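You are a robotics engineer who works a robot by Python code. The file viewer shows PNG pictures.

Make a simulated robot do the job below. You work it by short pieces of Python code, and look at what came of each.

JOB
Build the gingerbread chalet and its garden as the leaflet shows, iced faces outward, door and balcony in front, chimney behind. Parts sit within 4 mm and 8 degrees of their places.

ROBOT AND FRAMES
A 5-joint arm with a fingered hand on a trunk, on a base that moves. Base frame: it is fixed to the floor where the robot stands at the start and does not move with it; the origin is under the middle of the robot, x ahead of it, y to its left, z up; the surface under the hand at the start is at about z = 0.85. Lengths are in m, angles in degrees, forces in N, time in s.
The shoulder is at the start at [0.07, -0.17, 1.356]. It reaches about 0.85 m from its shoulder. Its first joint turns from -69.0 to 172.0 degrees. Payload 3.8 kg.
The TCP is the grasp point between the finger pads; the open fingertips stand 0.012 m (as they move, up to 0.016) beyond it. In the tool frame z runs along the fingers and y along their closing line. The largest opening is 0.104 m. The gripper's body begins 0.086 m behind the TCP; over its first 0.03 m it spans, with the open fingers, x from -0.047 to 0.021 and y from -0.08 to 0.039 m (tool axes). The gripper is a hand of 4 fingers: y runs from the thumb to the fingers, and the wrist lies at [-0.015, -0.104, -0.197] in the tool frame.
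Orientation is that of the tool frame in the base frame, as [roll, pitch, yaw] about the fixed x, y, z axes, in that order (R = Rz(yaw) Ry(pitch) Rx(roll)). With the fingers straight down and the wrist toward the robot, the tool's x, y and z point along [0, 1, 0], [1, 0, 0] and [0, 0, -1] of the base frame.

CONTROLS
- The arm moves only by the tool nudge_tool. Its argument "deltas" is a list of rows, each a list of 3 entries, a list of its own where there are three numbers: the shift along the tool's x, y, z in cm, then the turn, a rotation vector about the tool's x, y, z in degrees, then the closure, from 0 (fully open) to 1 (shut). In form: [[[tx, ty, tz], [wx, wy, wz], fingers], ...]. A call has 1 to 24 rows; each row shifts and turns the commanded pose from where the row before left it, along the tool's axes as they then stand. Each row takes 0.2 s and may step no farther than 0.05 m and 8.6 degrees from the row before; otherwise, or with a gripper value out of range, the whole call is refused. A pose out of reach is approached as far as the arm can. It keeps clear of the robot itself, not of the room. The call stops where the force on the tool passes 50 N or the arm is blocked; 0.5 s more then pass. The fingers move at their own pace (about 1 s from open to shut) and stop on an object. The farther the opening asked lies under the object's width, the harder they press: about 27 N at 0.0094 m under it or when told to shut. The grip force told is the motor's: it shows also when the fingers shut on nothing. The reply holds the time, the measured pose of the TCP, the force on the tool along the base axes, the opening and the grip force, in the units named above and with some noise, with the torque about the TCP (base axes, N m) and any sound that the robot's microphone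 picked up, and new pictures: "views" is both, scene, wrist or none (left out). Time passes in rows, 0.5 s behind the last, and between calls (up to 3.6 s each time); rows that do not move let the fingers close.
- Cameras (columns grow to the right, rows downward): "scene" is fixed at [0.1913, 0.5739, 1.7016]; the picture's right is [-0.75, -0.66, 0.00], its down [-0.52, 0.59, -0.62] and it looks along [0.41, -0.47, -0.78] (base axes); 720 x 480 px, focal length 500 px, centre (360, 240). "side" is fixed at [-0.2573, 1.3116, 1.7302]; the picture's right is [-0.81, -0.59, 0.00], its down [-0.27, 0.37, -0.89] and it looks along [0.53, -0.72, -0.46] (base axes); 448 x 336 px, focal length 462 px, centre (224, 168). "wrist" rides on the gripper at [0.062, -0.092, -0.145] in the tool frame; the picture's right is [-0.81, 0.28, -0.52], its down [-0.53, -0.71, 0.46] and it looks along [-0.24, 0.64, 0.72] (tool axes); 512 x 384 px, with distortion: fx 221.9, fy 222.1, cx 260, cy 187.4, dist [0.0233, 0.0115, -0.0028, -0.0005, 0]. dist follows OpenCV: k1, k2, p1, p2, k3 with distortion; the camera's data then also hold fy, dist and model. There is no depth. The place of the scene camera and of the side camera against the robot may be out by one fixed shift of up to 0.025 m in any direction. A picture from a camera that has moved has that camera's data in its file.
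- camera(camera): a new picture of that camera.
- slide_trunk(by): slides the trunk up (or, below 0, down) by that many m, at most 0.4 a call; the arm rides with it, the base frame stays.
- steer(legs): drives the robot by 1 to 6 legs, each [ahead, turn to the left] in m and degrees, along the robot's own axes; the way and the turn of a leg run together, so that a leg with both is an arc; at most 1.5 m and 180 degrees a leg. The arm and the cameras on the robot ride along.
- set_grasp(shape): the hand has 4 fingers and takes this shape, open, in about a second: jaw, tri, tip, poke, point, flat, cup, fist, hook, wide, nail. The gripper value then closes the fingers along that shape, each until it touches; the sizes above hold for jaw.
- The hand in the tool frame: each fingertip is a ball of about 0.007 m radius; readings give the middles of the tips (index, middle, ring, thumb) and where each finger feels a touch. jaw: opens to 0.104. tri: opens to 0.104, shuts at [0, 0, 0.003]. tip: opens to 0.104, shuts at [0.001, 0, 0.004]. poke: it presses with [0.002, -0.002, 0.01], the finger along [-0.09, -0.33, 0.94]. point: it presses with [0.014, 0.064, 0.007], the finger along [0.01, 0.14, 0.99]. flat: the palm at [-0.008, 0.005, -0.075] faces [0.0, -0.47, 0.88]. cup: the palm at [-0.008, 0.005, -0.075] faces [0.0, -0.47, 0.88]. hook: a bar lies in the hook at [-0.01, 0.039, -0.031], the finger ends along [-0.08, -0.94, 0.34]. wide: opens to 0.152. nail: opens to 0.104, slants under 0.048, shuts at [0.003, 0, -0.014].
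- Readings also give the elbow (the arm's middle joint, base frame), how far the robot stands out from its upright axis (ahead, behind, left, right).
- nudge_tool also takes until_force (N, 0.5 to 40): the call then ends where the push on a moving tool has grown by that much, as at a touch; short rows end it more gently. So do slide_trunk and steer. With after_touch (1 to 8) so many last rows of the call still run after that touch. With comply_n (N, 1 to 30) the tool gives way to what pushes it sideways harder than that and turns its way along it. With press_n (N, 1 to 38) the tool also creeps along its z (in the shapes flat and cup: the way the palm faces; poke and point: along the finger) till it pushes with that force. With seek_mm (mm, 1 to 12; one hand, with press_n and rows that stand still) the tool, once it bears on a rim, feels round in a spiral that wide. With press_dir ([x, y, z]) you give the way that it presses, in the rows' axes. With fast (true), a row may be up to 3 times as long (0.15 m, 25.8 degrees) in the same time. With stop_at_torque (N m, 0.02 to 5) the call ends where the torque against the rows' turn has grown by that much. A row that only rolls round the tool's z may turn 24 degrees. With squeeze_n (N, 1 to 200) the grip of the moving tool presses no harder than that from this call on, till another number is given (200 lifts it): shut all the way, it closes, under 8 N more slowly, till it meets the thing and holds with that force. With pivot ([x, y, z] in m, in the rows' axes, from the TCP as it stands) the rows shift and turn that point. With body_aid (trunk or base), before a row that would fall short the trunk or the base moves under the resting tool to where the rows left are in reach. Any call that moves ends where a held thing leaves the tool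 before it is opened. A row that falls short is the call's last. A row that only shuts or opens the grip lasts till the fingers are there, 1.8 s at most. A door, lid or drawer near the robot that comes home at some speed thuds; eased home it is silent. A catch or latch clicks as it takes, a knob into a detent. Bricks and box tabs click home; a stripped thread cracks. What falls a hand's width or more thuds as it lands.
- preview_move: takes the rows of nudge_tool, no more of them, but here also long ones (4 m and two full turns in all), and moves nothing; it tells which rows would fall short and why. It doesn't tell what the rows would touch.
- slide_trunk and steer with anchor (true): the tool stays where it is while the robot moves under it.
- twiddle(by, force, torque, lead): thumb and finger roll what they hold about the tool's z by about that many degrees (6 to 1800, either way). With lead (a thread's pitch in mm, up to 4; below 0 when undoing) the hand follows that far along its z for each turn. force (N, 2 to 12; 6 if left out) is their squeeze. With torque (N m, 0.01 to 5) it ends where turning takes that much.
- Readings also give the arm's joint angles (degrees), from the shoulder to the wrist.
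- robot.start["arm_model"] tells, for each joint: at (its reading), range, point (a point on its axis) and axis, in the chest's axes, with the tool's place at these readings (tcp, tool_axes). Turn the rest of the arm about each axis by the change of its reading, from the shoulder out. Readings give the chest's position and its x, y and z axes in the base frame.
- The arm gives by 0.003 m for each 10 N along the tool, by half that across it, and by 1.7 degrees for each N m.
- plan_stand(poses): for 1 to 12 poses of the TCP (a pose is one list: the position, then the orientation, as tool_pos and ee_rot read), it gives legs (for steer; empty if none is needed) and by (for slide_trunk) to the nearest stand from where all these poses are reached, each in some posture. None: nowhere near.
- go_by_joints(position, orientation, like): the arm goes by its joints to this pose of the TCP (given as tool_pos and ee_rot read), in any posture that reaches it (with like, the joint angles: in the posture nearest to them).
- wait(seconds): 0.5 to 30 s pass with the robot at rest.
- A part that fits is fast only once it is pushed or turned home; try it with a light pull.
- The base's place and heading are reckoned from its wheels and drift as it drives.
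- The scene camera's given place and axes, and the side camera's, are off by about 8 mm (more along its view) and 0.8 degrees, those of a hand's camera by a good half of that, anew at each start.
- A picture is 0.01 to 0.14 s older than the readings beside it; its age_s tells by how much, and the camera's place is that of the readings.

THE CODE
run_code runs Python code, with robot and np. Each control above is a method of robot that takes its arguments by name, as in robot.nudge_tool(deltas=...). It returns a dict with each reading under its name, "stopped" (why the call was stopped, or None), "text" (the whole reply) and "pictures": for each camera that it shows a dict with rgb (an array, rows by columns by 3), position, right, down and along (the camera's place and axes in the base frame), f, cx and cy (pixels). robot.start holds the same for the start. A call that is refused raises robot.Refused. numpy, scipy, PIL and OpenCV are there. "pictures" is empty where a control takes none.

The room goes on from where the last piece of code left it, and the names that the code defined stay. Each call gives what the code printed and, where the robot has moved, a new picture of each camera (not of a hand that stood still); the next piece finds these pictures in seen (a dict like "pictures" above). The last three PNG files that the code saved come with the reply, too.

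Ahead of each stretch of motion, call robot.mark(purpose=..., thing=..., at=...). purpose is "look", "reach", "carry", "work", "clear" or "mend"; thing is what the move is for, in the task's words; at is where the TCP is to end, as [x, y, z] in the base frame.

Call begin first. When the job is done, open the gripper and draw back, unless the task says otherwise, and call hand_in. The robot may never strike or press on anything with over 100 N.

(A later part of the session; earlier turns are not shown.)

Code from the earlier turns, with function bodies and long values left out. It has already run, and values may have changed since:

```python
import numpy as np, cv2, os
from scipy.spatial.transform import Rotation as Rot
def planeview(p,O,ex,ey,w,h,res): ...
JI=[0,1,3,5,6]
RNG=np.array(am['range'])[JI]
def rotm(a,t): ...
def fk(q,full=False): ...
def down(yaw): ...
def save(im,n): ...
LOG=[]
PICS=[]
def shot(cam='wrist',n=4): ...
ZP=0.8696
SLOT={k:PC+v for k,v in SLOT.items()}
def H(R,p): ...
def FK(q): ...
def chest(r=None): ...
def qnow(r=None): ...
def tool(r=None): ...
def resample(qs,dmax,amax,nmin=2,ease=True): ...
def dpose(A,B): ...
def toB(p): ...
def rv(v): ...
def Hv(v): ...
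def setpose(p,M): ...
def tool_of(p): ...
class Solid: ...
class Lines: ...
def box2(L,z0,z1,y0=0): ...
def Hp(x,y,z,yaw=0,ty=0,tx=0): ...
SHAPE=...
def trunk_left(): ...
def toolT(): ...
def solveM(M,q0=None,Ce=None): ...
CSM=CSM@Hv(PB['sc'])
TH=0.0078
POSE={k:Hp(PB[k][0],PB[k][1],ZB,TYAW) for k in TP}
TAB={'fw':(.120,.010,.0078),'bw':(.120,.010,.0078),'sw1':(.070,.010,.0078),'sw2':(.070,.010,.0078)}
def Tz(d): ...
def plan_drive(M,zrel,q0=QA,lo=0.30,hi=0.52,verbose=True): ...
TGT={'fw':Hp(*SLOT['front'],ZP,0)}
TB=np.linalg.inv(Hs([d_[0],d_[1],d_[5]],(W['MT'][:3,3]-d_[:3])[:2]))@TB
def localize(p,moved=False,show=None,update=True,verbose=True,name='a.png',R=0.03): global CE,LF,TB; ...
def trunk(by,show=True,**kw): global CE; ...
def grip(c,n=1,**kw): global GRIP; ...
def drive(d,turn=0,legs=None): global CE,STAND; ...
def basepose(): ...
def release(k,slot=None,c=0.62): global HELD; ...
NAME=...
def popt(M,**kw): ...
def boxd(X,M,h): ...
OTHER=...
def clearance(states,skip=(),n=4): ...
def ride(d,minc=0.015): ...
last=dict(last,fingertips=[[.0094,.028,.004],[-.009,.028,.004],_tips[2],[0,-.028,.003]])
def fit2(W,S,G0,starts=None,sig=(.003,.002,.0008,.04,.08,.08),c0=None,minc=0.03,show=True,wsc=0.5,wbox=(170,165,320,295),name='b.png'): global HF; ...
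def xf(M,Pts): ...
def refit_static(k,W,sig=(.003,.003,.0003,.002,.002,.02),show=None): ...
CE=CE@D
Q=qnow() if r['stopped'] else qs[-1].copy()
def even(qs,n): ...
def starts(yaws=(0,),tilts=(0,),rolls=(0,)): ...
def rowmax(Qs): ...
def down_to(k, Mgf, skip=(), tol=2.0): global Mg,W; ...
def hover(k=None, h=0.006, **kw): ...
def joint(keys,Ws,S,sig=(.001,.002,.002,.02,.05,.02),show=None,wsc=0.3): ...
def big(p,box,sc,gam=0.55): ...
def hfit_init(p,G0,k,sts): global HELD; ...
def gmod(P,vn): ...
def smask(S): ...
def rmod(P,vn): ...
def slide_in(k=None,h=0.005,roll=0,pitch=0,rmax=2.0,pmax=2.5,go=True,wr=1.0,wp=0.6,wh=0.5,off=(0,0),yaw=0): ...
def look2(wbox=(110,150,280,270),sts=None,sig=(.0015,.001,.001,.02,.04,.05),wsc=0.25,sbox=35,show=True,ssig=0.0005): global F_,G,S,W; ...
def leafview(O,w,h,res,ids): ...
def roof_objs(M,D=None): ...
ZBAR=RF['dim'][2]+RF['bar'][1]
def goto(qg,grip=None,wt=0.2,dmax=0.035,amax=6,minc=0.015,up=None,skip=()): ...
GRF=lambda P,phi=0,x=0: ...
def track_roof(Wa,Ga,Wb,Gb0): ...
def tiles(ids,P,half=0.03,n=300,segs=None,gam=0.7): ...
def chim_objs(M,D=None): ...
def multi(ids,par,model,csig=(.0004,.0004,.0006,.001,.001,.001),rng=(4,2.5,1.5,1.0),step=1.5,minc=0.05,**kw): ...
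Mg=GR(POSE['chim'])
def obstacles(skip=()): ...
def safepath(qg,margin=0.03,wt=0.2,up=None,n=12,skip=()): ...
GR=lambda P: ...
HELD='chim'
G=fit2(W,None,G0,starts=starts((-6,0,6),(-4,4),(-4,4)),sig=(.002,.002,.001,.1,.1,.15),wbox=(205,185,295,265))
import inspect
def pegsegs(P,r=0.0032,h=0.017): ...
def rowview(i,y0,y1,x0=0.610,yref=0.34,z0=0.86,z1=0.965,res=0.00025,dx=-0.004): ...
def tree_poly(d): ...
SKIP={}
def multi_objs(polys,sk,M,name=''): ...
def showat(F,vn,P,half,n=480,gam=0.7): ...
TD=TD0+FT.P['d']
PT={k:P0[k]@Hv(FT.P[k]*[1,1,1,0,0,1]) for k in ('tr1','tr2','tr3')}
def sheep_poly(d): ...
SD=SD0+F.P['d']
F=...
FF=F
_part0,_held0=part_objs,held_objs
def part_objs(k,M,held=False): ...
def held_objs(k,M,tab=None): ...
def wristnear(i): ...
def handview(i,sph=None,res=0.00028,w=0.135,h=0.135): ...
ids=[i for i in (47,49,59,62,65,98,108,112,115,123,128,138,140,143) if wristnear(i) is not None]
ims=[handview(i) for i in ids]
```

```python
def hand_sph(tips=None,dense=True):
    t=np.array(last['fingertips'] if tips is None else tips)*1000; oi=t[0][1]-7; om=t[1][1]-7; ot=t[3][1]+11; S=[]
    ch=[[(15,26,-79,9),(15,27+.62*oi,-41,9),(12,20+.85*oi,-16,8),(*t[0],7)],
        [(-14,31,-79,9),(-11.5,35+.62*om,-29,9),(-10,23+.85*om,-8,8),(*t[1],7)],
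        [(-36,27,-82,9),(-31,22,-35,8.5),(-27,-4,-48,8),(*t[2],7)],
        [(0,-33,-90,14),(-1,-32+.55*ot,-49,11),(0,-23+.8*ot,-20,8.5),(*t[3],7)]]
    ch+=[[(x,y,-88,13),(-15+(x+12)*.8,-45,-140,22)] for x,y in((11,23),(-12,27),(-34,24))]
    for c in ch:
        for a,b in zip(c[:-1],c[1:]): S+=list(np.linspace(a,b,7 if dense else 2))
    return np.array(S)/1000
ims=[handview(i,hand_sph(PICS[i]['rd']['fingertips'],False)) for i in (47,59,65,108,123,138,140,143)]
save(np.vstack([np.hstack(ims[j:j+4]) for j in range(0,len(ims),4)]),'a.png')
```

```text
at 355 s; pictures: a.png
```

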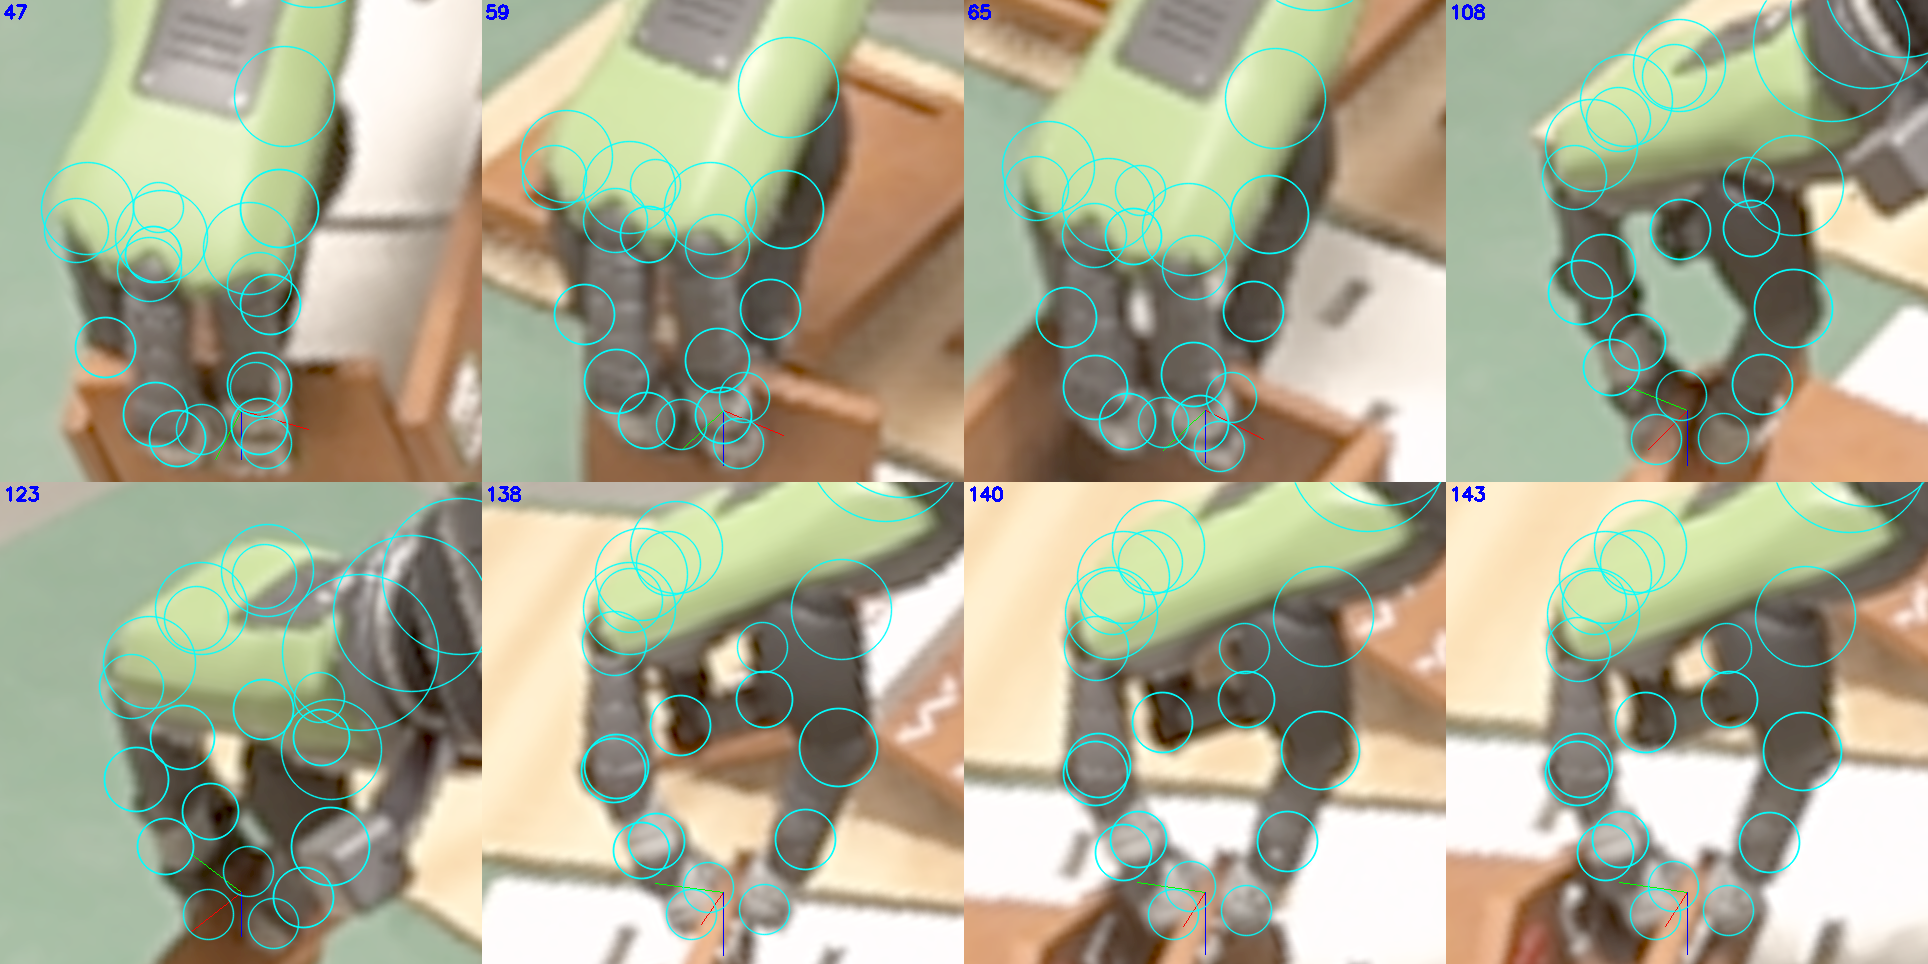

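```python
PADC=H(np.eye(3),[0,-0.0015,0.0036])
def gr2(zc,y=0,phi=0,pit=0): return H(rotm([0,1,0],np.radians(-pit))@down(90)@rotm([0,1,0],np.radians(phi)),[0,y,zc])@np.linalg.inv(PADC)
def polyd(P,poly):
    V=np.array(poly); A=V; B=np.roll(V,-1,0); D=B-A; t=np.clip(((P[:,None]-A)*D).sum(-1)/(D*D).sum(-1),0,1); d=np.linalg.norm(P[:,None]-A-t[...,None]*D,axis=-1).min(1)
    ins=((D[:,0]*(P[:,None,1]-A[:,1])-D[:,1]*(P[:,None,0]-A[:,0]))>=0).all(1); return np.where(ins,0,d)
def partd(X,k,M):
    L=xf(np.linalg.inv(M),X); d=np.min([polyd(L[:,1:],p) for p in SHAPE[k]],0); return np.hypot(d,np.clip(np.abs(L[:,0])-TH/2,0,None))
def tips_at(o=0): return [[0.0082,0.0085+o,0.0037],[-0.0086,0.0085+o,0.0037],[-0.0247,-0.0038,-0.0649],[0,-0.0115-o,0.0036]]
def fineclear(M,poses,o=0.0,up=0.12,house=True):
    S0=hand_sph(tips_at(o)); X0=xf(M,S0[:,:3]); zs=np.arange(0,up,0.004); X=np.vstack([X0+[0,0,z] for z in zs]); r=np.tile(S0[:,3],len(zs)); res={}
    for k,P in poses.items(): res[k]=(partd(X,k,P)-r).min()
    if house:
        for k,(Mo,h) in obstacles().items():
            if k in('deck','rail','slab1','slab-1','sw1','sw2','fw'): res[k]=(boxd(X,Mo,h)-r).min()
        for k in('g1',): res[k]=(partd(X,k,POSE[k])-r).min()
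    out=sorted(res.items(),key=lambda a:a[1]); return out,(X0[:,2]-S0[:,3]).min()-ZP
PLAN=[('tr3','t1'),('tr2','t3'),('tr1','t2'),('sh2','s2'),('sh1','s1'),('fe4','f1'),('fe3','f2'),('fe2','f3'),('fe1','f4')]
for k,s_ in PLAN: TGT[k]=Hp(*SLOT[s_],ZP)
def rep(k,*g,o=0.004):
    i=[a for a,b in PLAN].index(k); out,zl=fineclear(TGT[k]@gr2(*g),{a:TGT[a] for a,b in PLAN[:i]},o)
    print(k,g,[(a,round(float(b)*1000,1)) for a,b in out[:3]],'floor %.1f'%(zl*1000))
for k in ('tr3','tr2','tr1'):
    for phi in (0,10): rep(k,0.047,0,phi,0)
for k in ('sh2','sh1'):
    for phi in (0,10): rep(k,0.025,0,phi,0)
for k in ('fe4','fe3','fe2','fe1'):
    for g in ((0.015,0,0,0),(0.015,0,10,0),(0.015,0,0,10),(0.015,0,0,15),(0.015,-0.012,10,10),(0.015,0.012,-10,10),(0.015,0,10,15)): rep(k,*g)
```

```text
tr3 (0.047, 0, 0, 0) [('slab-1', 22.3), ('deck', 43.6), ('sw1', 53.4)] floor 39.9
tr3 (0.047, 0, 10, 0) [('slab-1', 27.5), ('deck', 45.9), ('sw1', 53.5)] floor 38.4
tr2 (0.047, 0, 0, 0) [('slab-1', 17.0), ('tr3', 18.6), ('deck', 36.3)] floor 39.9
tr2 (0.047, 0, 10, 0) [('tr3', 19.7), ('slab-1', 24.6), ('deck', 41.8)] floor 38.4
tr1 (0.047, 0, 0, 0) [('tr3', 19.8), ('tr2', 30.5), ('slab-1', 64.6)] floor 39.9
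tr1 (0.047, 0, 10, 0) [('tr3', 22.4), ('tr2', 30.8), ('slab-1', 72.2)] floor 38.4
sh2 (0.025, 0, 0, 0) [('slab-1', 7.8), ('tr2', 21.2), ('deck', 25.2)] floor 17.9
sh2 (0.025, 0, 10, 0) [('slab-1', 15.4), ('tr2', 21.2), ('deck', 32.8)] floor 16.4
sh1 (0.025, 0, 0, 0) [('tr2', 11.9), ('tr1', 20.2), ('sh2', 27.2)] floor 17.9
sh1 (0.025, 0, 10, 0) [('tr2', 15.5), ('tr1', 20.4), ('sh2', 28.8)] floor 16.4
fe4 (0.015, 0, 0, 0) [('deck', -7.9), ('rail', -1.6), ('slab1', 13.6)] floor 7.9
fe4 (0.015, 0, 10, 0) [('deck', -8.0), ('rail', -1.7), ('slab1', 13.5)] floor 6.4
fe4 (0.015, 0, 0, 10) [('deck', -1.7), ('rail', 4.6), ('slab1', 19.9)] floor 5.6
fe4 (0.015, 0, 0, 15) [('deck', 1.9), ('rail', 8.2), ('slab1', 23.4)] floor 4.4
fe4 (0.015, -0.012, 10, 10) [('deck', -2.4), ('rail', 4.0), ('slab1', 19.2)] floor 5.6
fe4 (0.015, 0.012, -10, 10) [('deck', -0.8), ('rail', 12.5), ('slab1', 20.3)] floor 5.6
fe4 (0.015, 0, 10, 15) [('deck', 1.1), ('rail', 7.4), ('slab1', 22.7)] floor 4.4
fe3 (0.015, 0, 0, 0) [('deck', -9.7), ('rail', -1.5), ('slab-1', 12.2)] floor 7.9
fe3 (0.015, 0, 10, 0) [('deck', -9.7), ('rail', 2.8), ('sh2', 9.1)] floor 6.4
fe3 (0.015, 0, 0, 10) [('deck', -3.4), ('rail', 3.9), ('slab-1', 18.5)] floor 5.6
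fe3 (0.015, 0, 0, 15) [('deck', 0.1), ('rail', 7.3), ('slab-1', 22.0)] floor 4.4
fe3 (0.015, -0.012, 10, 10) [('deck', 1.0), ('sh2', 8.5), ('rail', 13.3)] floor 5.6
fe3 (0.015, 0.012, -10, 10) [('deck', -2.9), ('rail', 3.4), ('slab-1', 18.9)] floor 5.6
fe3 (0.015, 0, 10, 15) [('deck', -0.6), ('rail', 9.1), ('sh2', 19.2)] floor 4.4
fe2 (0.015, 0, 0, 0) [('sh2', -2.5), ('deck', 18.6), ('fe3', 20.8)] floor 7.9
fe2 (0.015, 0, 10, 0) [('sh2', -3.6), ('fe3', 20.9), ('slab-1', 24.5)] floor 6.4
fe2 (0.015, 0, 0, 10) [('sh2', 3.3), ('fe3', 20.5), ('deck', 21.8)] floor 5.6
fe2 (0.015, 0, 0, 15) [('sh2', 5.7), ('fe3', 20.3), ('deck', 24.2)] floor 4.4
fe2 (0.015, -0.012, 10, 10) [('sh2', 2.1), ('sh1', 31.5), ('fe3', 32.2)] floor 5.6
fe2 (0.015, 0.012, -10, 10) [('sh2', 1.5), ('deck', 7.5), ('fe3', 10.1)] floor 5.6
fe2 (0.015, 0, 10, 15) [('sh2', 4.7), ('fe3', 20.6), ('deck', 30.5)] floor 4.4
fe1 (0.015, 0, 0, 0) [('sh2', 17.5), ('fe2', 20.8), ('sh1', 27.2)] floor 7.9
fe1 (0.015, 0, 10, 0) [('fe2', 20.9), ('sh2', 21.0), ('sh1', 26.3)] floor 6.4
fe1 (0.015, 0, 0, 10) [('fe2', 20.5), ('sh2', 20.6), ('sh1', 35.2)] floor 5.6
fe1 (0.015, 0, 0, 15) [('fe2', 20.3), ('sh2', 22.5), ('sh1', 38.5)] floor 4.4
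fe1 (0.015, -0.012, 10, 10) [('fe2', 32.2), ('sh2', 34.2), ('sh1', 35.4)] floor 5.6
fe1 (0.015, 0.012, -10, 10) [('fe2', 10.1), ('sh2', 10.5), ('sh1', 34.4)] floor 5.6
fe1 (0.015, 0, 10, 15) [('fe2', 20.6), ('sh2', 25.7), ('sh1', 37.5)] floor 4.4
at 355 s; pictures: none, as the robot has not moved
```

```python
print(basepose(),RNG)
for nm,M in (('pick tr3',POSE['tr3']),('t1',TGT['tr3']),('t3',TGT['tr2'])):
    for phi in (0,8):
        print(nm,phi); popt(M@gr2(0.047,0,phi),zlo=-0.5,zhi=-0.15)
```

```text
[ 0.064 -0.659  1.44  86.748] [[ -66.  170.]
 [ -23.  147.]
 [   2.  144.]
 [-115.  115.]
 [-172.  172.]]
pick tr3 0
 yrel -0.493
Traceback (most recent call last):
  File "code35", line 66, in popt
    for x,z,m,d,q in options(M,**kw): print('  x %.3f z %.3f marg %.0f drive %.3f'%(x,z,m,d),q.round(0))
                     ~~~~~~~^^^^^^^^
  File "code35", line 55, in options
    L=np.linalg.inv(CE)@M; F=family(L[:3,:3],2,3); out=[]
                             ~~~~~~^^^^^^^^^^^^^^
  File "code5", line 35, in family
    q=[j1,j2,j4,j6,j7]; p,_=fk(q); out.append(np.r_[q,p])
                            ~~^^^
  File "code4", line 11, in fk
    pts.append(R@PT[i]+t)
                 ~~^^^
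KeyError: 0
at 355 s; pictures: none, as the robot has not moved
```

```python
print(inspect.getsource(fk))
mine={'PT','P0','F','FT','FS','FF','TD','SD','TD0','SD0','RT','ey','ex','par','psig','ims','ids','PLAN','PADC','Pp','s_','X','P','M','h','k','i','p','r','v','d','g','nm','phi','tb'}
import types
def names_of(c):
    import dis
    s={i.argval for i in dis.get_instructions(c) if i.opname in('LOAD_GLOBAL','LOAD_NAME')}
    for x in c.co_consts:
        if isinstance(x,types.CodeType): s|=names_of(x)
    return s
for n_,f_ in list(globals().items()):
    fs=[f_] if isinstance(f_,types.FunctionType) else [v for v in vars(f_).values() if isinstance(v,types.FunctionType)] if isinstance(f_,type) and n_ in('Solid','Lines','Fit2','Fit') else []
    for x in fs:
        if x.__code__.co_filename.startswith('code'):
            u=names_of(x.__code__)&mine
            if u: print(n_,u)
print(robot.start['arm_model'])
```

```text
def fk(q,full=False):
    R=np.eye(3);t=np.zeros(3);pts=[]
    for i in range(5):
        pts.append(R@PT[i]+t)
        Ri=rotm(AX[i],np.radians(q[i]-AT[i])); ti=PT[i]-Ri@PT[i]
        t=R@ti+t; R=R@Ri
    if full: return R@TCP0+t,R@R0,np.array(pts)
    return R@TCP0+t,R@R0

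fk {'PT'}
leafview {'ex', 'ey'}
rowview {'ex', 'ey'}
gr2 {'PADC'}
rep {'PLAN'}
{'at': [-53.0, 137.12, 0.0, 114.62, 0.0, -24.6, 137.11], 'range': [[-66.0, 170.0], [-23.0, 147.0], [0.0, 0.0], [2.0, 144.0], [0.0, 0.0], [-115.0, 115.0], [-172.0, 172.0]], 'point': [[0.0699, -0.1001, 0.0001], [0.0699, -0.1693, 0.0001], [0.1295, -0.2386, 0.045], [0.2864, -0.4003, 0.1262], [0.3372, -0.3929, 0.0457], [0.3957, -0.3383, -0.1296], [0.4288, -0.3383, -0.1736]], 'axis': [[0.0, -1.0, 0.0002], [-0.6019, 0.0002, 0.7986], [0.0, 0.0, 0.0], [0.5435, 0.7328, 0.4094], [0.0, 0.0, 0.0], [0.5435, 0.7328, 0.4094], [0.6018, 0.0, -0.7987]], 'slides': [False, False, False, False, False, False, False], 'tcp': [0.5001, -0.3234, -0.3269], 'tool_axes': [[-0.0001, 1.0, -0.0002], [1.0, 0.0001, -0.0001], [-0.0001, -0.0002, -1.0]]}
at 355 s; pictures: none, as the robot has not moved
```

```python
import linecache
PT=np.array(robot.start['arm_model']['point'])[JI]
print(dpose(tool(),chest()@FK(qnow())),toolT()[:3,3])
for nm,M in (('pick tr3',POSE['tr3']),('t1',TGT['tr3']),('t3',TGT['tr2'])):
    for phi in (0,8):
        print(nm,phi); popt(M@gr2(0.047,0,phi),zlo=-0.5,zhi=-0.15)
```

```text
[-2.22  1.21 -1.17 -0.05  0.01 -0.02] [ 0.701  -0.1802  1.0372]
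pick tr3 0
 yrel -0.493
  x -0.287 z -0.387 marg 5 drive 1.237 [ 165.  142.   93. -105.  -82.]
  x -0.283 z -0.396 marg 3 drive 1.233 [ 167.  142.   93. -104.  -83.]
  x 0.389 z -0.498 marg 26 drive 0.561 [ -2.  37.  91. -89.  90.]
  x 0.420 z -0.464 marg 21 drive 0.530 [  4.  37.  91. -94.  86.]
  x 0.420 z -0.463 marg 21 drive 0.530 [  4.  37.  91. -94.  86.]
  x 0.438 z -0.437 marg 18 drive 0.512 [  8.  37.  92. -97.  84.]
  x 0.458 z -0.399 marg 13 drive 0.492 [  13.   38.   92. -102.   81.]
  x 0.467 z -0.377 marg 10 drive 0.483 [  16.   38.   93. -105.   79.]
  x 0.469 z -0.371 marg 9 drive 0.481 [  17.   38.   93. -106.   78.]
  x 0.479 z -0.334 marg 5 drive 0.471 [  21.   39.   94. -110.   75.]
pick tr3 8
 yrel -0.493
  x -0.251 z -0.392 marg 2 drive 1.200 [ 168.  141.   94. -111.  -79.]
  x 0.417 z -0.492 marg 32 drive 0.533 [ -2.  37.  92. -83.  95.]
  x 0.438 z -0.471 marg 30 drive 0.511 [  2.  37.  91. -85.  92.]
  x 0.457 z -0.450 marg 27 drive 0.493 [  6.  37.  91. -88.  90.]
  x 0.466 z -0.438 marg 25 drive 0.484 [  8.  37.  91. -90.  89.]
  x 0.490 z -0.398 marg 20 drive 0.459 [ 14.  37.  91. -95.  85.]
  x 0.495 z -0.387 marg 19 drive 0.454 [ 16.  37.  91. -96.  84.]
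  x 0.509 z -0.353 marg 14 drive 0.441 [  20.   37.   92. -101.   81.]
  x 0.515 z -0.328 marg 11 drive 0.434 [  23.   38.   92. -104.   79.]
  x 0.517 z -0.321 marg 11 drive 0.433 [  24.   38.   92. -104.   79.]
  x 0.521 z -0.296 marg 8 drive 0.428 [  27.   38.   93. -107.   77.]
t1 0
 yrel -0.632
  x -0.336 z -0.267 marg 14 drive 0.716 [138. 133.  63. -97. -63.]
  x -0.333 z -0.344 marg 11 drive 0.713 [144. 136.  58. -88. -68.]
  x -0.331 z -0.219 marg 12 drive 0.711 [ 134.  131.   67. -103.  -60.]
  x -0.318 z -0.169 marg 6 drive 0.698 [ 130.  129.   70. -109.  -56.]
  x -0.315 z -0.419 marg 9 drive 0.695 [149. 138.  52. -78. -73.]
  x -0.304 z -0.449 marg 8 drive 0.684 [152. 139.  50. -74. -74.]
  x -0.297 z -0.465 marg 8 drive 0.677 [153. 139.  49. -72. -75.]
  x -0.281 z -0.493 marg 7 drive 0.661 [156. 140.  47. -68. -77.]
  x 0.488 z -0.458 marg 45 drive -0.107 [ 30.  40.  47. -68.  69.]
  x 0.495 z -0.441 marg 44 drive -0.115 [ 31.  41.  48. -71.  68.]
  x 0.509 z -0.171 marg 10 drive -0.129 [  51.   49.   68. -105.   51.]
  x 0.512 z -0.392 marg 38 drive -0.132 [ 35.  42.  52. -77.  65.]
  x 0.516 z -0.377 marg 36 drive -0.136 [ 36.  42.  53. -79.  64.]
  x 0.518 z -0.207 marg 15 drive -0.138 [  49.   48.   65. -100.   54.]
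  x 0.524 z -0.329 marg 30 drive -0.144 [ 40.  44.  56. -85.  61.]
  x 0.526 z -0.271 marg 23 drive -0.146 [ 44.  45.  60. -92.  58.]
t1 8
 yrel -0.632
  x -0.296 z -0.325 marg 13 drive 0.676 [145. 134.  62. -97. -63.]
  x -0.294 z -0.349 marg 13 drive 0.673 [147. 134.  60. -94. -65.]
  x -0.292 z -0.224 marg 6 drive 0.672 [ 138.  129.   69. -109.  -56.]
  x -0.287 z -0.383 marg 11 drive 0.667 [150. 136.  58. -89. -67.]
  x -0.284 z -0.395 marg 11 drive 0.664 [151. 136.  57. -88. -68.]
  x -0.262 z -0.455 marg 9 drive 0.642 [155. 138.  52. -80. -71.]
  x 0.517 z -0.473 marg 38 drive -0.137 [ 32.  39.  40. -57.  72.]
  x 0.533 z -0.440 marg 40 drive -0.153 [ 35.  39.  42. -62.  71.]
  x 0.538 z -0.427 marg 41 drive -0.159 [ 36.  40.  43. -63.  70.]
  x 0.554 z -0.379 marg 45 drive -0.174 [ 40.  40.  47. -70.  67.]
  x 0.560 z -0.205 marg 23 drive -0.181 [ 53.  45.  60. -92.  57.]
  x 0.562 z -0.218 marg 24 drive -0.183 [ 52.  45.  59. -91.  58.]
  x 0.564 z -0.329 marg 38 drive -0.184 [ 44.  42.  50. -77.  65.]
  x 0.564 z -0.328 marg 38 drive -0.184 [ 44.  42.  51. -77.  65.]
  x 0.567 z -0.273 marg 31 drive -0.187 [ 48.  43.  55. -84.  62.]
t3 0
 yrel -0.563
  x -0.330 z -0.324 marg 9 drive 0.709 [ 150.  138.   77. -102.  -73.]
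  x -0.330 z -0.238 marg 2 drive 0.709 [ 142.  135.   81. -113.  -67.]
  x -0.315 z -0.395 marg 7 drive 0.695 [156. 140.  73. -94. -78.]
  x -0.309 z -0.414 marg 7 drive 0.688 [158. 140.  72. -91. -79.]
  x -0.291 z -0.455 marg 6 drive 0.670 [163. 141.  70. -86. -82.]
  x -0.282 z -0.472 marg 5 drive 0.661 [164. 142.  70. -84. -83.]
  x 0.464 z -0.478 marg 36 drive -0.085 [ 16.  38.  68. -79.  78.]
  x 0.482 z -0.446 marg 32 drive -0.103 [ 20.  38.  69. -83.  75.]
  x 0.490 z -0.429 marg 30 drive -0.111 [ 22.  39.  70. -85.  74.]
  x 0.505 z -0.387 marg 25 drive -0.126 [ 26.  39.  72. -90.  71.]
  x 0.513 z -0.204 marg 3 drive -0.134 [  43.   45.   81. -112.   59.]
  x 0.515 z -0.344 marg 19 drive -0.136 [ 30.  40.  74. -96.  68.]
  x 0.518 z -0.235 marg 6 drive -0.139 [  40.   44.   80. -109.   61.]
  x 0.518 z -0.321 marg 17 drive -0.139 [ 32.  41.  75. -98.  67.]
t3 8
 yrel -0.563
  x -0.290 z -0.346 marg 9 drive 0.669 [ 154.  137.   77. -106.  -70.]
  x -0.286 z -0.369 marg 9 drive 0.664 [ 156.  138.   76. -103.  -72.]
  x -0.280 z -0.391 marg 8 drive 0.659 [ 158.  139.   75. -100.  -73.]
  x -0.259 z -0.446 marg 6 drive 0.638 [164. 140.  72. -93. -77.]
  x -0.253 z -0.459 marg 5 drive 0.632 [165. 141.  71. -91. -78.]
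  x 0.489 z -0.492 marg 46 drive -0.110 [ 16.  37.  65. -69.  83.]
  x 0.513 z -0.454 marg 41 drive -0.135 [ 21.  37.  66. -74.  80.]
  x 0.517 z -0.447 marg 40 drive -0.138 [ 22.  37.  66. -75.  79.]
  x 0.540 z -0.396 marg 34 drive -0.161 [ 28.  38.  68. -81.  76.]
  x 0.542 z -0.388 marg 33 drive -0.164 [ 28.  38.  68. -82.  75.]
  x 0.556 z -0.331 marg 26 drive -0.178 [ 34.  39.  70. -89.  71.]
  x 0.559 z -0.224 marg 13 drive -0.180 [  44.   42.   76. -102.   65.]
  x 0.561 z -0.250 marg 16 drive -0.182 [ 41.  41.  74. -99.  66.]
at 355 s; pictures: none, as the robot has not moved
```

```python
rows=[]
for a,b in zip(LOG[:-1],LOG[1:]):
    if 'chest axes' in b and 'robot x, y, heading' in a:
        mv=np.linalg.norm(np.array(b['robot x, y, heading'][:2])-a['robot x, y, heading'][:2]); rows.append((mv>0.01,*np.array(b['chest axes'][2][:2])*1000,np.array(b['robot x, y, heading'][1])-a['robot x, y, heading'][1],b['clock']))
rows=np.array(rows,float); print(rows[rows[:,0]>0][-14:].round(2)); r_=rows[rows[:,0]==0][-60:]; print(r_[:,1:3].mean(0),r_[:,1:3].std(0))
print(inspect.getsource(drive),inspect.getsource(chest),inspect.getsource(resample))
```

```text
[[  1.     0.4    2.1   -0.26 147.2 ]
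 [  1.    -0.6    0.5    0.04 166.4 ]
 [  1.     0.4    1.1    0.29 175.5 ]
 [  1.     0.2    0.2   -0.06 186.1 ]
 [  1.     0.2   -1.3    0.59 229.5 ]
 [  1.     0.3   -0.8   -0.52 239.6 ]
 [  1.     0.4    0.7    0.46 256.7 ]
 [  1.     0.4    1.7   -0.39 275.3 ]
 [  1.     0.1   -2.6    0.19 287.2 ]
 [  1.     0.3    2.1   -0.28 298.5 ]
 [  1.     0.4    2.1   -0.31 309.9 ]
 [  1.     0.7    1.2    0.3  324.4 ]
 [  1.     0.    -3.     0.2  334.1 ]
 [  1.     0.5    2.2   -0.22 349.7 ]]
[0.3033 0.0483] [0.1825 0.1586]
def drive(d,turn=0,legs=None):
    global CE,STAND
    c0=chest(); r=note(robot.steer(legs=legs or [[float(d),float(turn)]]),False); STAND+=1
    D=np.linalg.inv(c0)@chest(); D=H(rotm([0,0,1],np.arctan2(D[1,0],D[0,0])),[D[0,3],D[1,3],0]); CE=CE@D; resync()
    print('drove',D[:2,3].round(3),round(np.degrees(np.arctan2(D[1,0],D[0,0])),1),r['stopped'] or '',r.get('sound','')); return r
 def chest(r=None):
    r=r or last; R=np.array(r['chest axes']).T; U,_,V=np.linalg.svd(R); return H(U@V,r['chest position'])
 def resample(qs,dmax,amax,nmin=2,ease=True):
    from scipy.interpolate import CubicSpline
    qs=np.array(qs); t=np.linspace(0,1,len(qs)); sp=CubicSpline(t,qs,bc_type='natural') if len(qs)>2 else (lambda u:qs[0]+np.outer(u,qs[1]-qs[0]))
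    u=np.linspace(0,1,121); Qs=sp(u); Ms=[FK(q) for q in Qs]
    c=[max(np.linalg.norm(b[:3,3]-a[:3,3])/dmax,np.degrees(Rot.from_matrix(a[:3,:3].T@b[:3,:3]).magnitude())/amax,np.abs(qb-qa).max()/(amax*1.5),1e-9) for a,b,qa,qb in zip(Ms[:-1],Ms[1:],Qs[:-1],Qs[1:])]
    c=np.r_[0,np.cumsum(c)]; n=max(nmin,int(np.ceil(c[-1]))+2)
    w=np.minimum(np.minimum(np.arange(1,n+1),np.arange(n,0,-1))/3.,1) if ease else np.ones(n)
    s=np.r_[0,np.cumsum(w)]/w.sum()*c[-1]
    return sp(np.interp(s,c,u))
at 355 s; pictures: none, as the robot has not moved
```

```python
def unsway():
    global CE
    t=np.array(last['chest axes'][2][:2])-[0.0003,0.00005]; t=TB[:2,:2]@t; R=rv(np.array([t[1],-t[0],0])); p=np.r_[CE[:2,3],0]; M0=toolT(); CE=H(R,p-R@p)@CE; print('sway',((M0[:3,3]-toolT()[:3,3])*1000).round(1))
release('chim',c=0.62); trunk(0.045); W=shot(); localize(W); S=shot('scene',6)
TGT['chim']=POSE['roof']@Hp(0.04,0,ZBAR); o_=joint(['chim'],[W],S,sig=(.0015,.0015,.001,.02,.02,.06))
save(tiles([len(PICS)-2,len(PICS)-1],POSE['chim'][:3,3]+[0,0,.012],0.04,700),'a.png')
```

```text
grip 0.62 gap 0.0396 Fg 0.0 F [0.05, -0.11, 0.61] M [0.02, 0.0, -0.01] touch None  
trunk 0.0450 F [-0.7, 0.1, 0.0] M [0.0, -0.01, 0.02] gap 0.0397 up left 0.003  
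loc d [-0.8 -0.6 -1.5 -3.6  0.5  1.8] sd [0.1 0.  0.1 0.3 0.5 0.3] n 679 res 0.34 inl 0.74 | vs plan [ 0.1  -0.15 -3.73 -0.26 -0.13  0.06] tcp [ 0.7011 -0.1803  1.0785]
chim vs target [-0.56 -0.4   1.41 -0.25  0.28  0.22] sd [0.2 0.2 0.4 6.2 4.3 5.2]
at 358 s; pictures: scene, wrist, side, a.png
```

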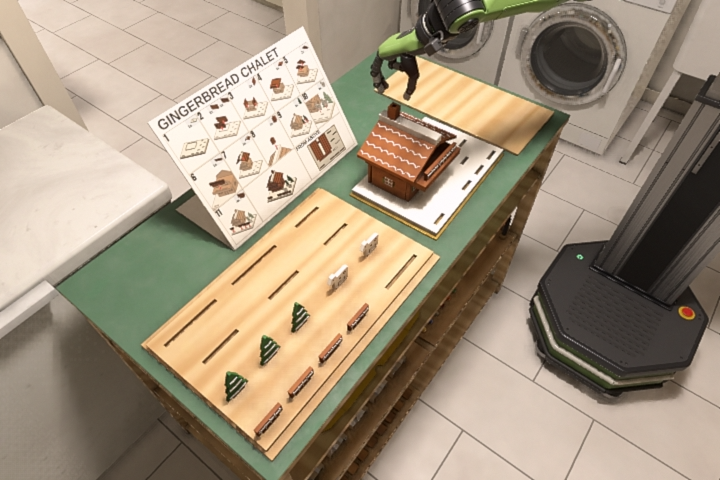

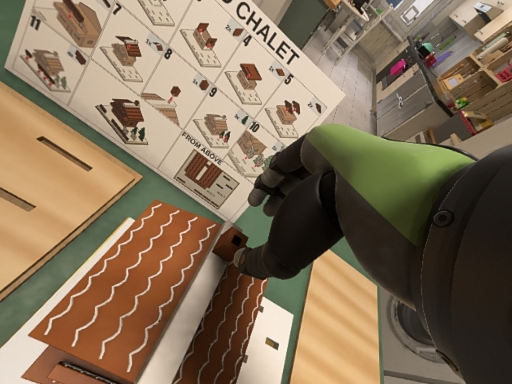

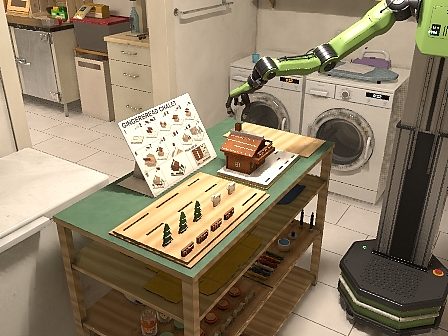

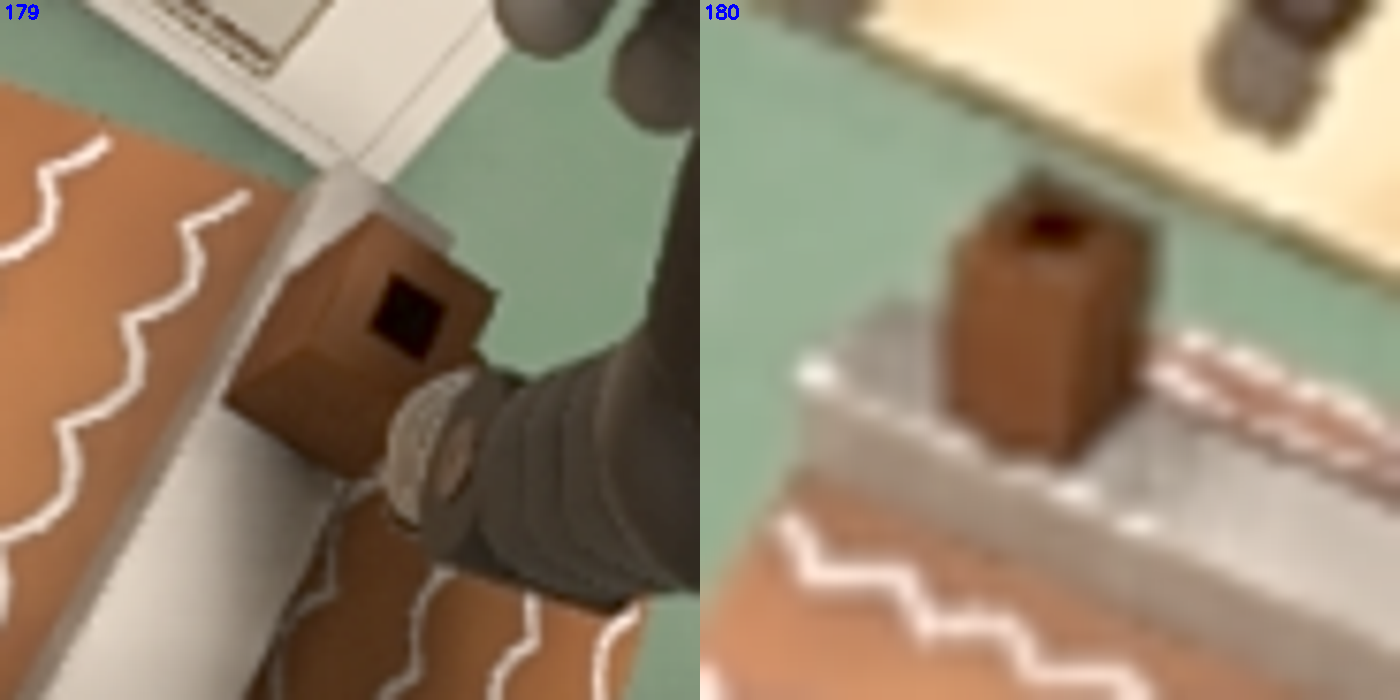

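```python
GR=lambda P:P@gr2(0.047,0,8)
k='tr3'; d,qg=plan_drive(GR(POSE[k]),-0.37,np.array([16,37,91,-96,84.]),0.44,0.53)
robot.mark(purpose='reach',thing=NAME[k],at=toB(GR(POSE[k])[:3,3])); print(NAME[k])
W=ride(d); unsway()
q,dz=solveM(GR(POSE[k]),qg); print(q.round(1),dz,fk(q)[0])
```

```text
drive 0.446 q [ 18.  37.  91. -98.  83.] zrel -0.372 xrel 0.504 yrel -0.493
tree
clear: [('chim', 0.029, 0), ('bar', 0.053, 0), ('slab-1', 0.063, 0), ('slab1', 0.063, 0)]
drove [0.459 0.001] -0.7  
coarse [68.0857 -0.0045 -0.006  -0.0225] of 229
loc d [ -4.2  -5.7  -1.4   1.5  -1.3 -17.8] sd [0.2 0.1 0.3 0.6 1.3 0.4] n 97 res 0.20 inl 0.80 | vs plan [-3.81 -5.98  2.38  0.16 -0.1  -0.94] tcp [0.7277 0.2642 1.0793]
base [ 0.075 -0.196  1.48  85.07 ]
sway [ 0.1  2.1 -1. ]
[ 16.8  36.6  89.9 -95.3  82.2] -0.1740134772219465 [ 0.503  -0.4916 -0.3865]
at 360 s; pictures: scene, wrist, side
```

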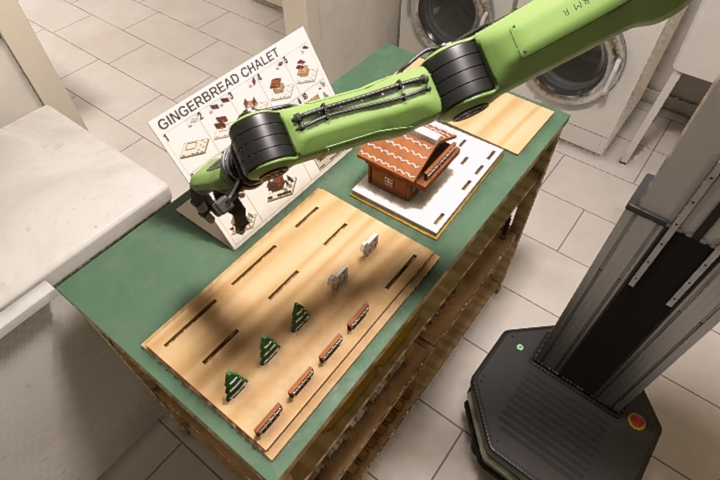

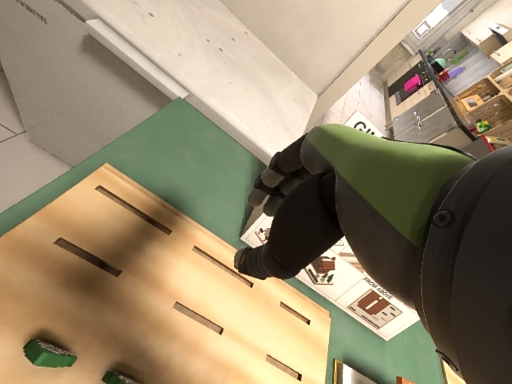

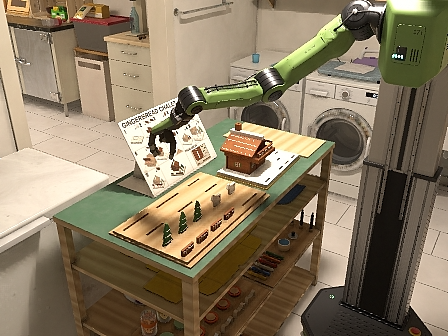

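```python
goto(q,dmax=0.03,amax=5); W=shot(); localize(W,True,R=0.012); P=refit_static(k,W,sig=(.002,.002,.0007,.003,.003,.01),show=((100,170,330,384),4)); print(dpose(toolT(),GR(P)))
```

```text
clear: [('tr3', 0.137, 4), ('tr2', 0.147, 4), ('leaflet', 0.177, 0), ('sh1', 0.184, 4)]
arm 7 rows; joints-cmd [-0.   0.1  0.1 -0.3  0. ] F [0.2, -0.3, -0.2] gap 0.0397 
coarse [246.8269   0.0015  -0.0015   0.03  ] of 833
loc d [ 1.4  0.9  0.4 -3.4 -0.4 24.3] sd [0.2 0.1 0.1 0.6 1.2 0.2] n 442 res 0.37 inl 0.65 | vs plan [ 1.6  -0.11  2.03 -0.46  0.06  1.22] tcp [0.6098 0.261  1.0975]
tr3 moved [ 0.1  0.   0.  -0.1 -0.1 -3.5] sd [0.2 0.1 0.7 2.2 2.6 7.1] n 33 res 0.21
[  -1.55    0.11 -176.01    0.45   -0.07   -1.41]
at 362 s; pictures: scene, wrist, side, c.png
```

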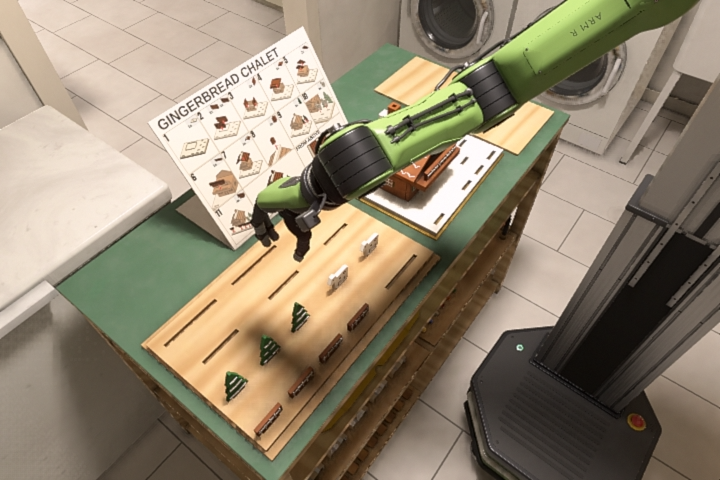

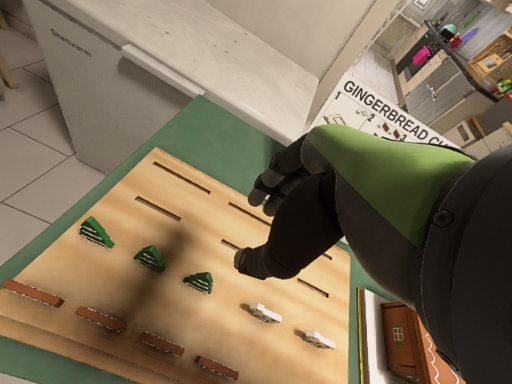

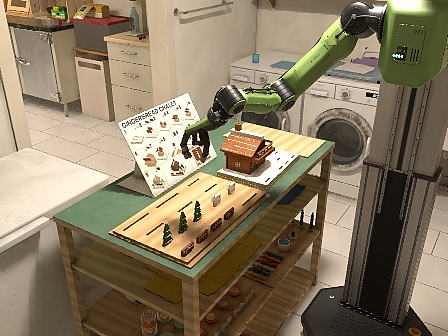

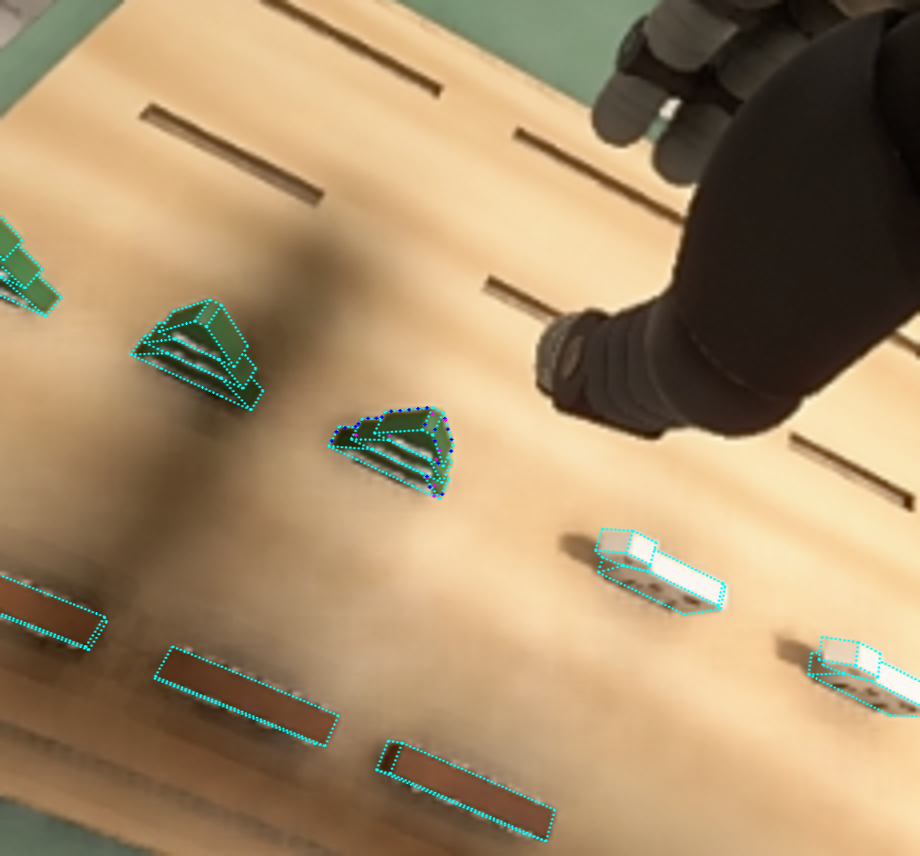

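```python
def down_to(k,Mgf,skip=(),tol=2.5,atol=2.0,show=((120,150,320,330),4)):
    global W,Mg
    W=shot(); W['tool']=tool_of(W); W['MT']=toolT(); P=refit_static(k,W,sig=(.002,.002,.0007,.003,.003,.01)); Mg=Mgf(P); e=dpose(toolT(),Mg); print('to grasp',e)
    assert np.abs(e[:2]).max()<tol and np.abs(e[3:]).max()<atol
    assert clearance([(Q,Tz(s_)@CE) for s_ in np.linspace(0,e[2]/1000,6)],(k,)+tuple(skip))>0.002
    trunk(e[2]/1000); W=shot(); localize(W)
    POSE[k]=refit_static(k,W,sig=(.002,.002,.0007,.003,.01,.01),show=show); print('at grasp',dpose(toolT(),Mgf(POSE[k])))
down_to(k,GR)
```

```text
tr3 moved [ 0.   0.   0.  -0.  -0.1 -3.6] sd [0.2 0.1 0.7 2.2 2.6 7.1] n 33 res 0.21
to grasp [  -1.56    0.11 -176.01    0.45   -0.07   -1.42]
clear: [('table', 0.04, 5), ('tr2', 0.047, 5), ('fe3', 0.051, 5), ('sh1', 0.06, 5)]
trunk -0.1760 F [0.3, -0.4, -1.4] M [0.0, 0.0, 0.02] gap 0.0397 up left 0.179  
loc d [ 0.7 -1.1 -0.4  2.1  0.4  1.5] sd [0.  0.  0.  0.3 0.7 0.2] n 549 res 0.28 inl 0.74 | vs plan [-0.35 -0.01  0.36  0.37  0.11  0.14] tcp [0.6095 0.261  0.9218]
tr3 moved [ 0.2  0.  -0.1  1.3  0.8 -7.4] sd [0.4 0.1 0.6 2.1 3.6 7.9] n 53 res 0.19
at grasp [-1.02  0.08 -0.54  0.16 -0.13 -1.78]
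at 364 s; pictures: scene, wrist, side, c.png
```

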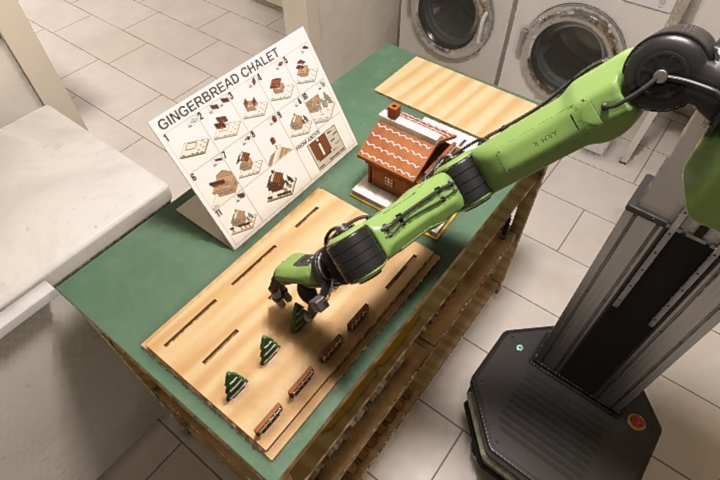

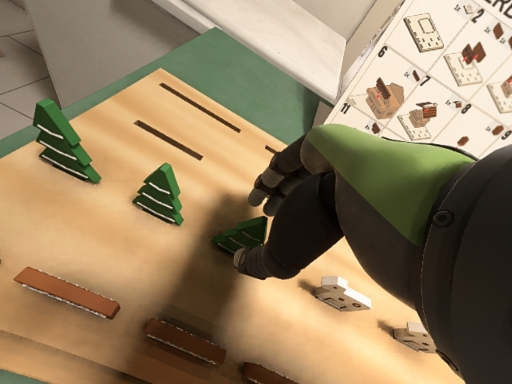

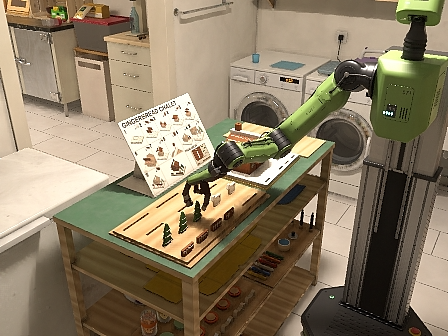

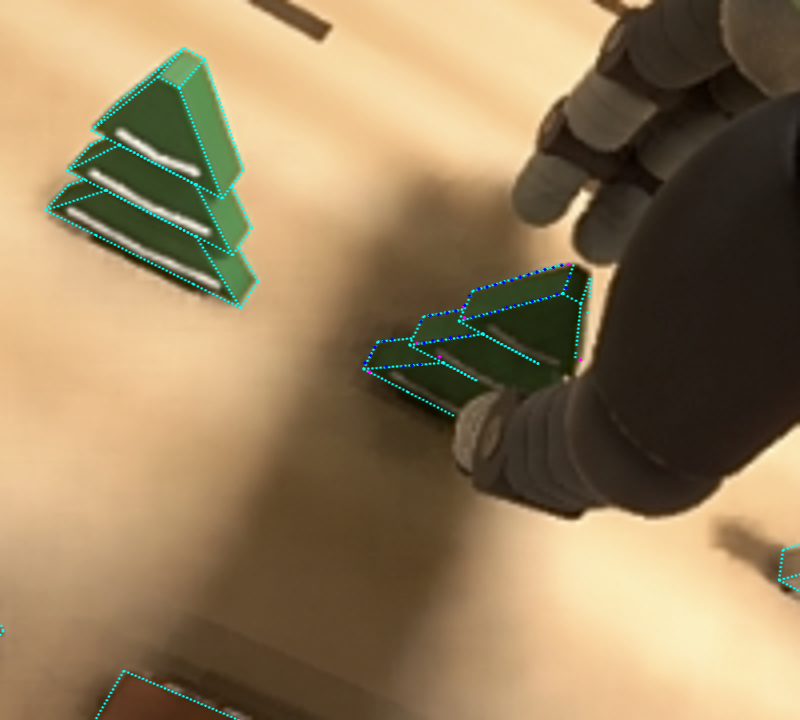

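```python
def pinch(k,sq=7):
    global G,HELD
    G=np.linalg.inv(toolT())@POSE[k]; r=grip(1.0,n=2,squeeze_n=sq); HELD=k
    t=r.get('touch'); print(r['fingertips']); return t is not None and all(t[i] is not None for i in(0,1,3))
def lift(k,by):
    global W,S,G
    robot.mark(purpose='carry',thing=NAME[k],at=toB((TGT[k]@np.linalg.inv(G))[:3,3])); trunk(min(by,trunk_left()[1]-0.003)); print('touch',last.get('touch'))
    W=shot(); localize(W); G=fit2(W,None,G,starts=starts((-5,0,5),(-5,0,5),(0,)),sig=(.002,.0015,.001,.04,.08,.08),wbox=(190,190,300,290))
    print('part rot',np.degrees(Rot.from_matrix((toolT()@G)[:3,:3]).as_rotvec()).round(1))
if pinch(k): lift(k,0.176)
```

```text
grip 1.0 gap 0.0041 Fg 6.9 F [0.03, -0.02, 0.19] M [-0.01, 0.0, -0.03] touch [[0.0093, 0.0037, 0.0032], [-0.0089, 0.0031, 0.0039], None, [0.0008, -0.0039, 0.0029]]  
[[0.0091, 0.0089, 0.0038], [-0.0082, 0.0079, 0.004], [-0.025, -0.0069, -0.0565], [-0.0004, -0.0108, 0.0038]]
trunk 0.1760 F [0.4, -0.2, 0.3] M [0.0, 0.02, -0.01] gap 0.0034 up left 0.003  
touch [[0.0098, 0.0035, 0.0034], [-0.0088, 0.0019, 0.0039], None, [0.0004, -0.0061, 0.0028]]
loc d [-1.2 -0.4  0.6 -4.8 -0.2 -1.1] sd [0.3 0.2 0.2 0.7 1.2 0.2] n 405 res 0.36 inl 0.60 | vs plan [ 0.23  0.11 -0.72 -0.41 -0.1  -0.1 ] tcp [0.6097 0.2611 1.0971]
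Traceback (most recent call last):
  File "code207", line 10, in <module>
    if pinch(k): lift(k,0.176)
                 ~~~~^^^^^^^^^
  File "code207", line 8, in lift
    W=shot(); localize(W); G=fit2(W,None,G,starts=starts((-5,0,5),(-5,0,5),(0,)),sig=(.002,.0015,.001,.04,.08,.08),wbox=(190,190,300,290))
              ~~~~~~~~^^^
  File "code31", line 58, in localize
    assert inl>0.6 and len(r)>80,'poor localization'
           ^^^^^^^^^^^^^^^^^^^^^
AssertionError: poor localization
at 369 s; pictures: scene, wrist, side
```

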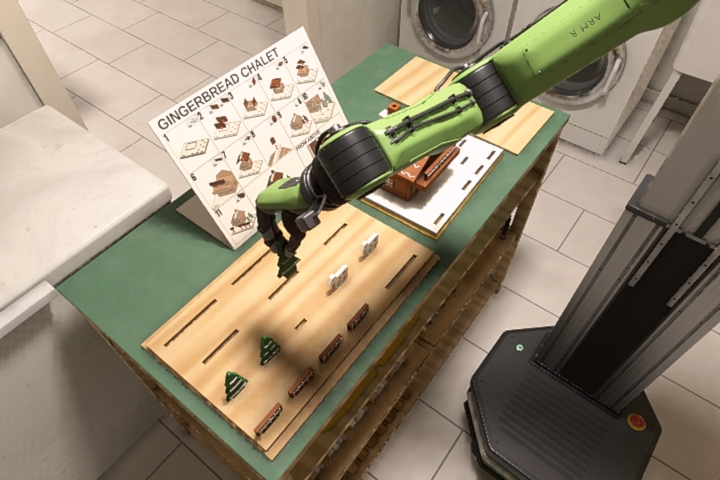

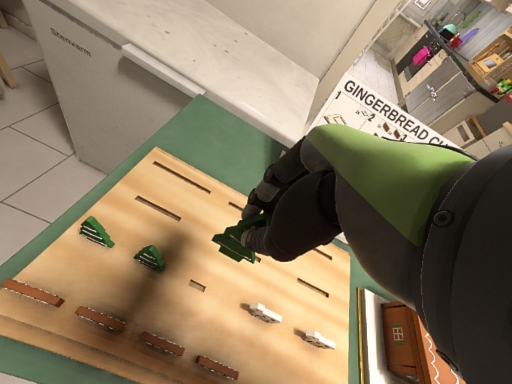

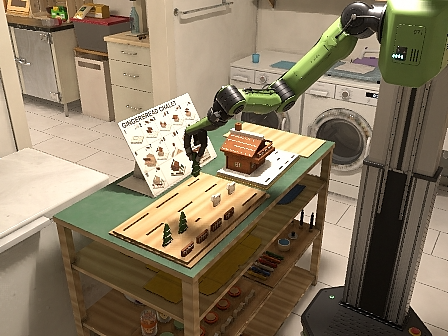

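```python
save(LF.show('W',(0,130,512,384),3.6),'a.png')
W['MT']=toolT(); G=fit2(W,None,G,starts=starts((-5,0,5),(-5,0,5),(0,)),sig=(.002,.0015,.001,.04,.08,.08),wbox=(190,190,300,290)); del W['MT']
print('part rot',np.degrees(Rot.from_matrix((toolT()@G)[:3,:3]).as_rotvec()).round(1))
```

```text
held d [  2.7   0.1  -0.2   5.5  43.  -25.9] sd [0.2 0.1 0.4 2.1 2.6 3.3] ['W n141 res0.22']
part rot [ 0.4  2.5 -3.7]
at 369 s; pictures: a.png, b.png
```

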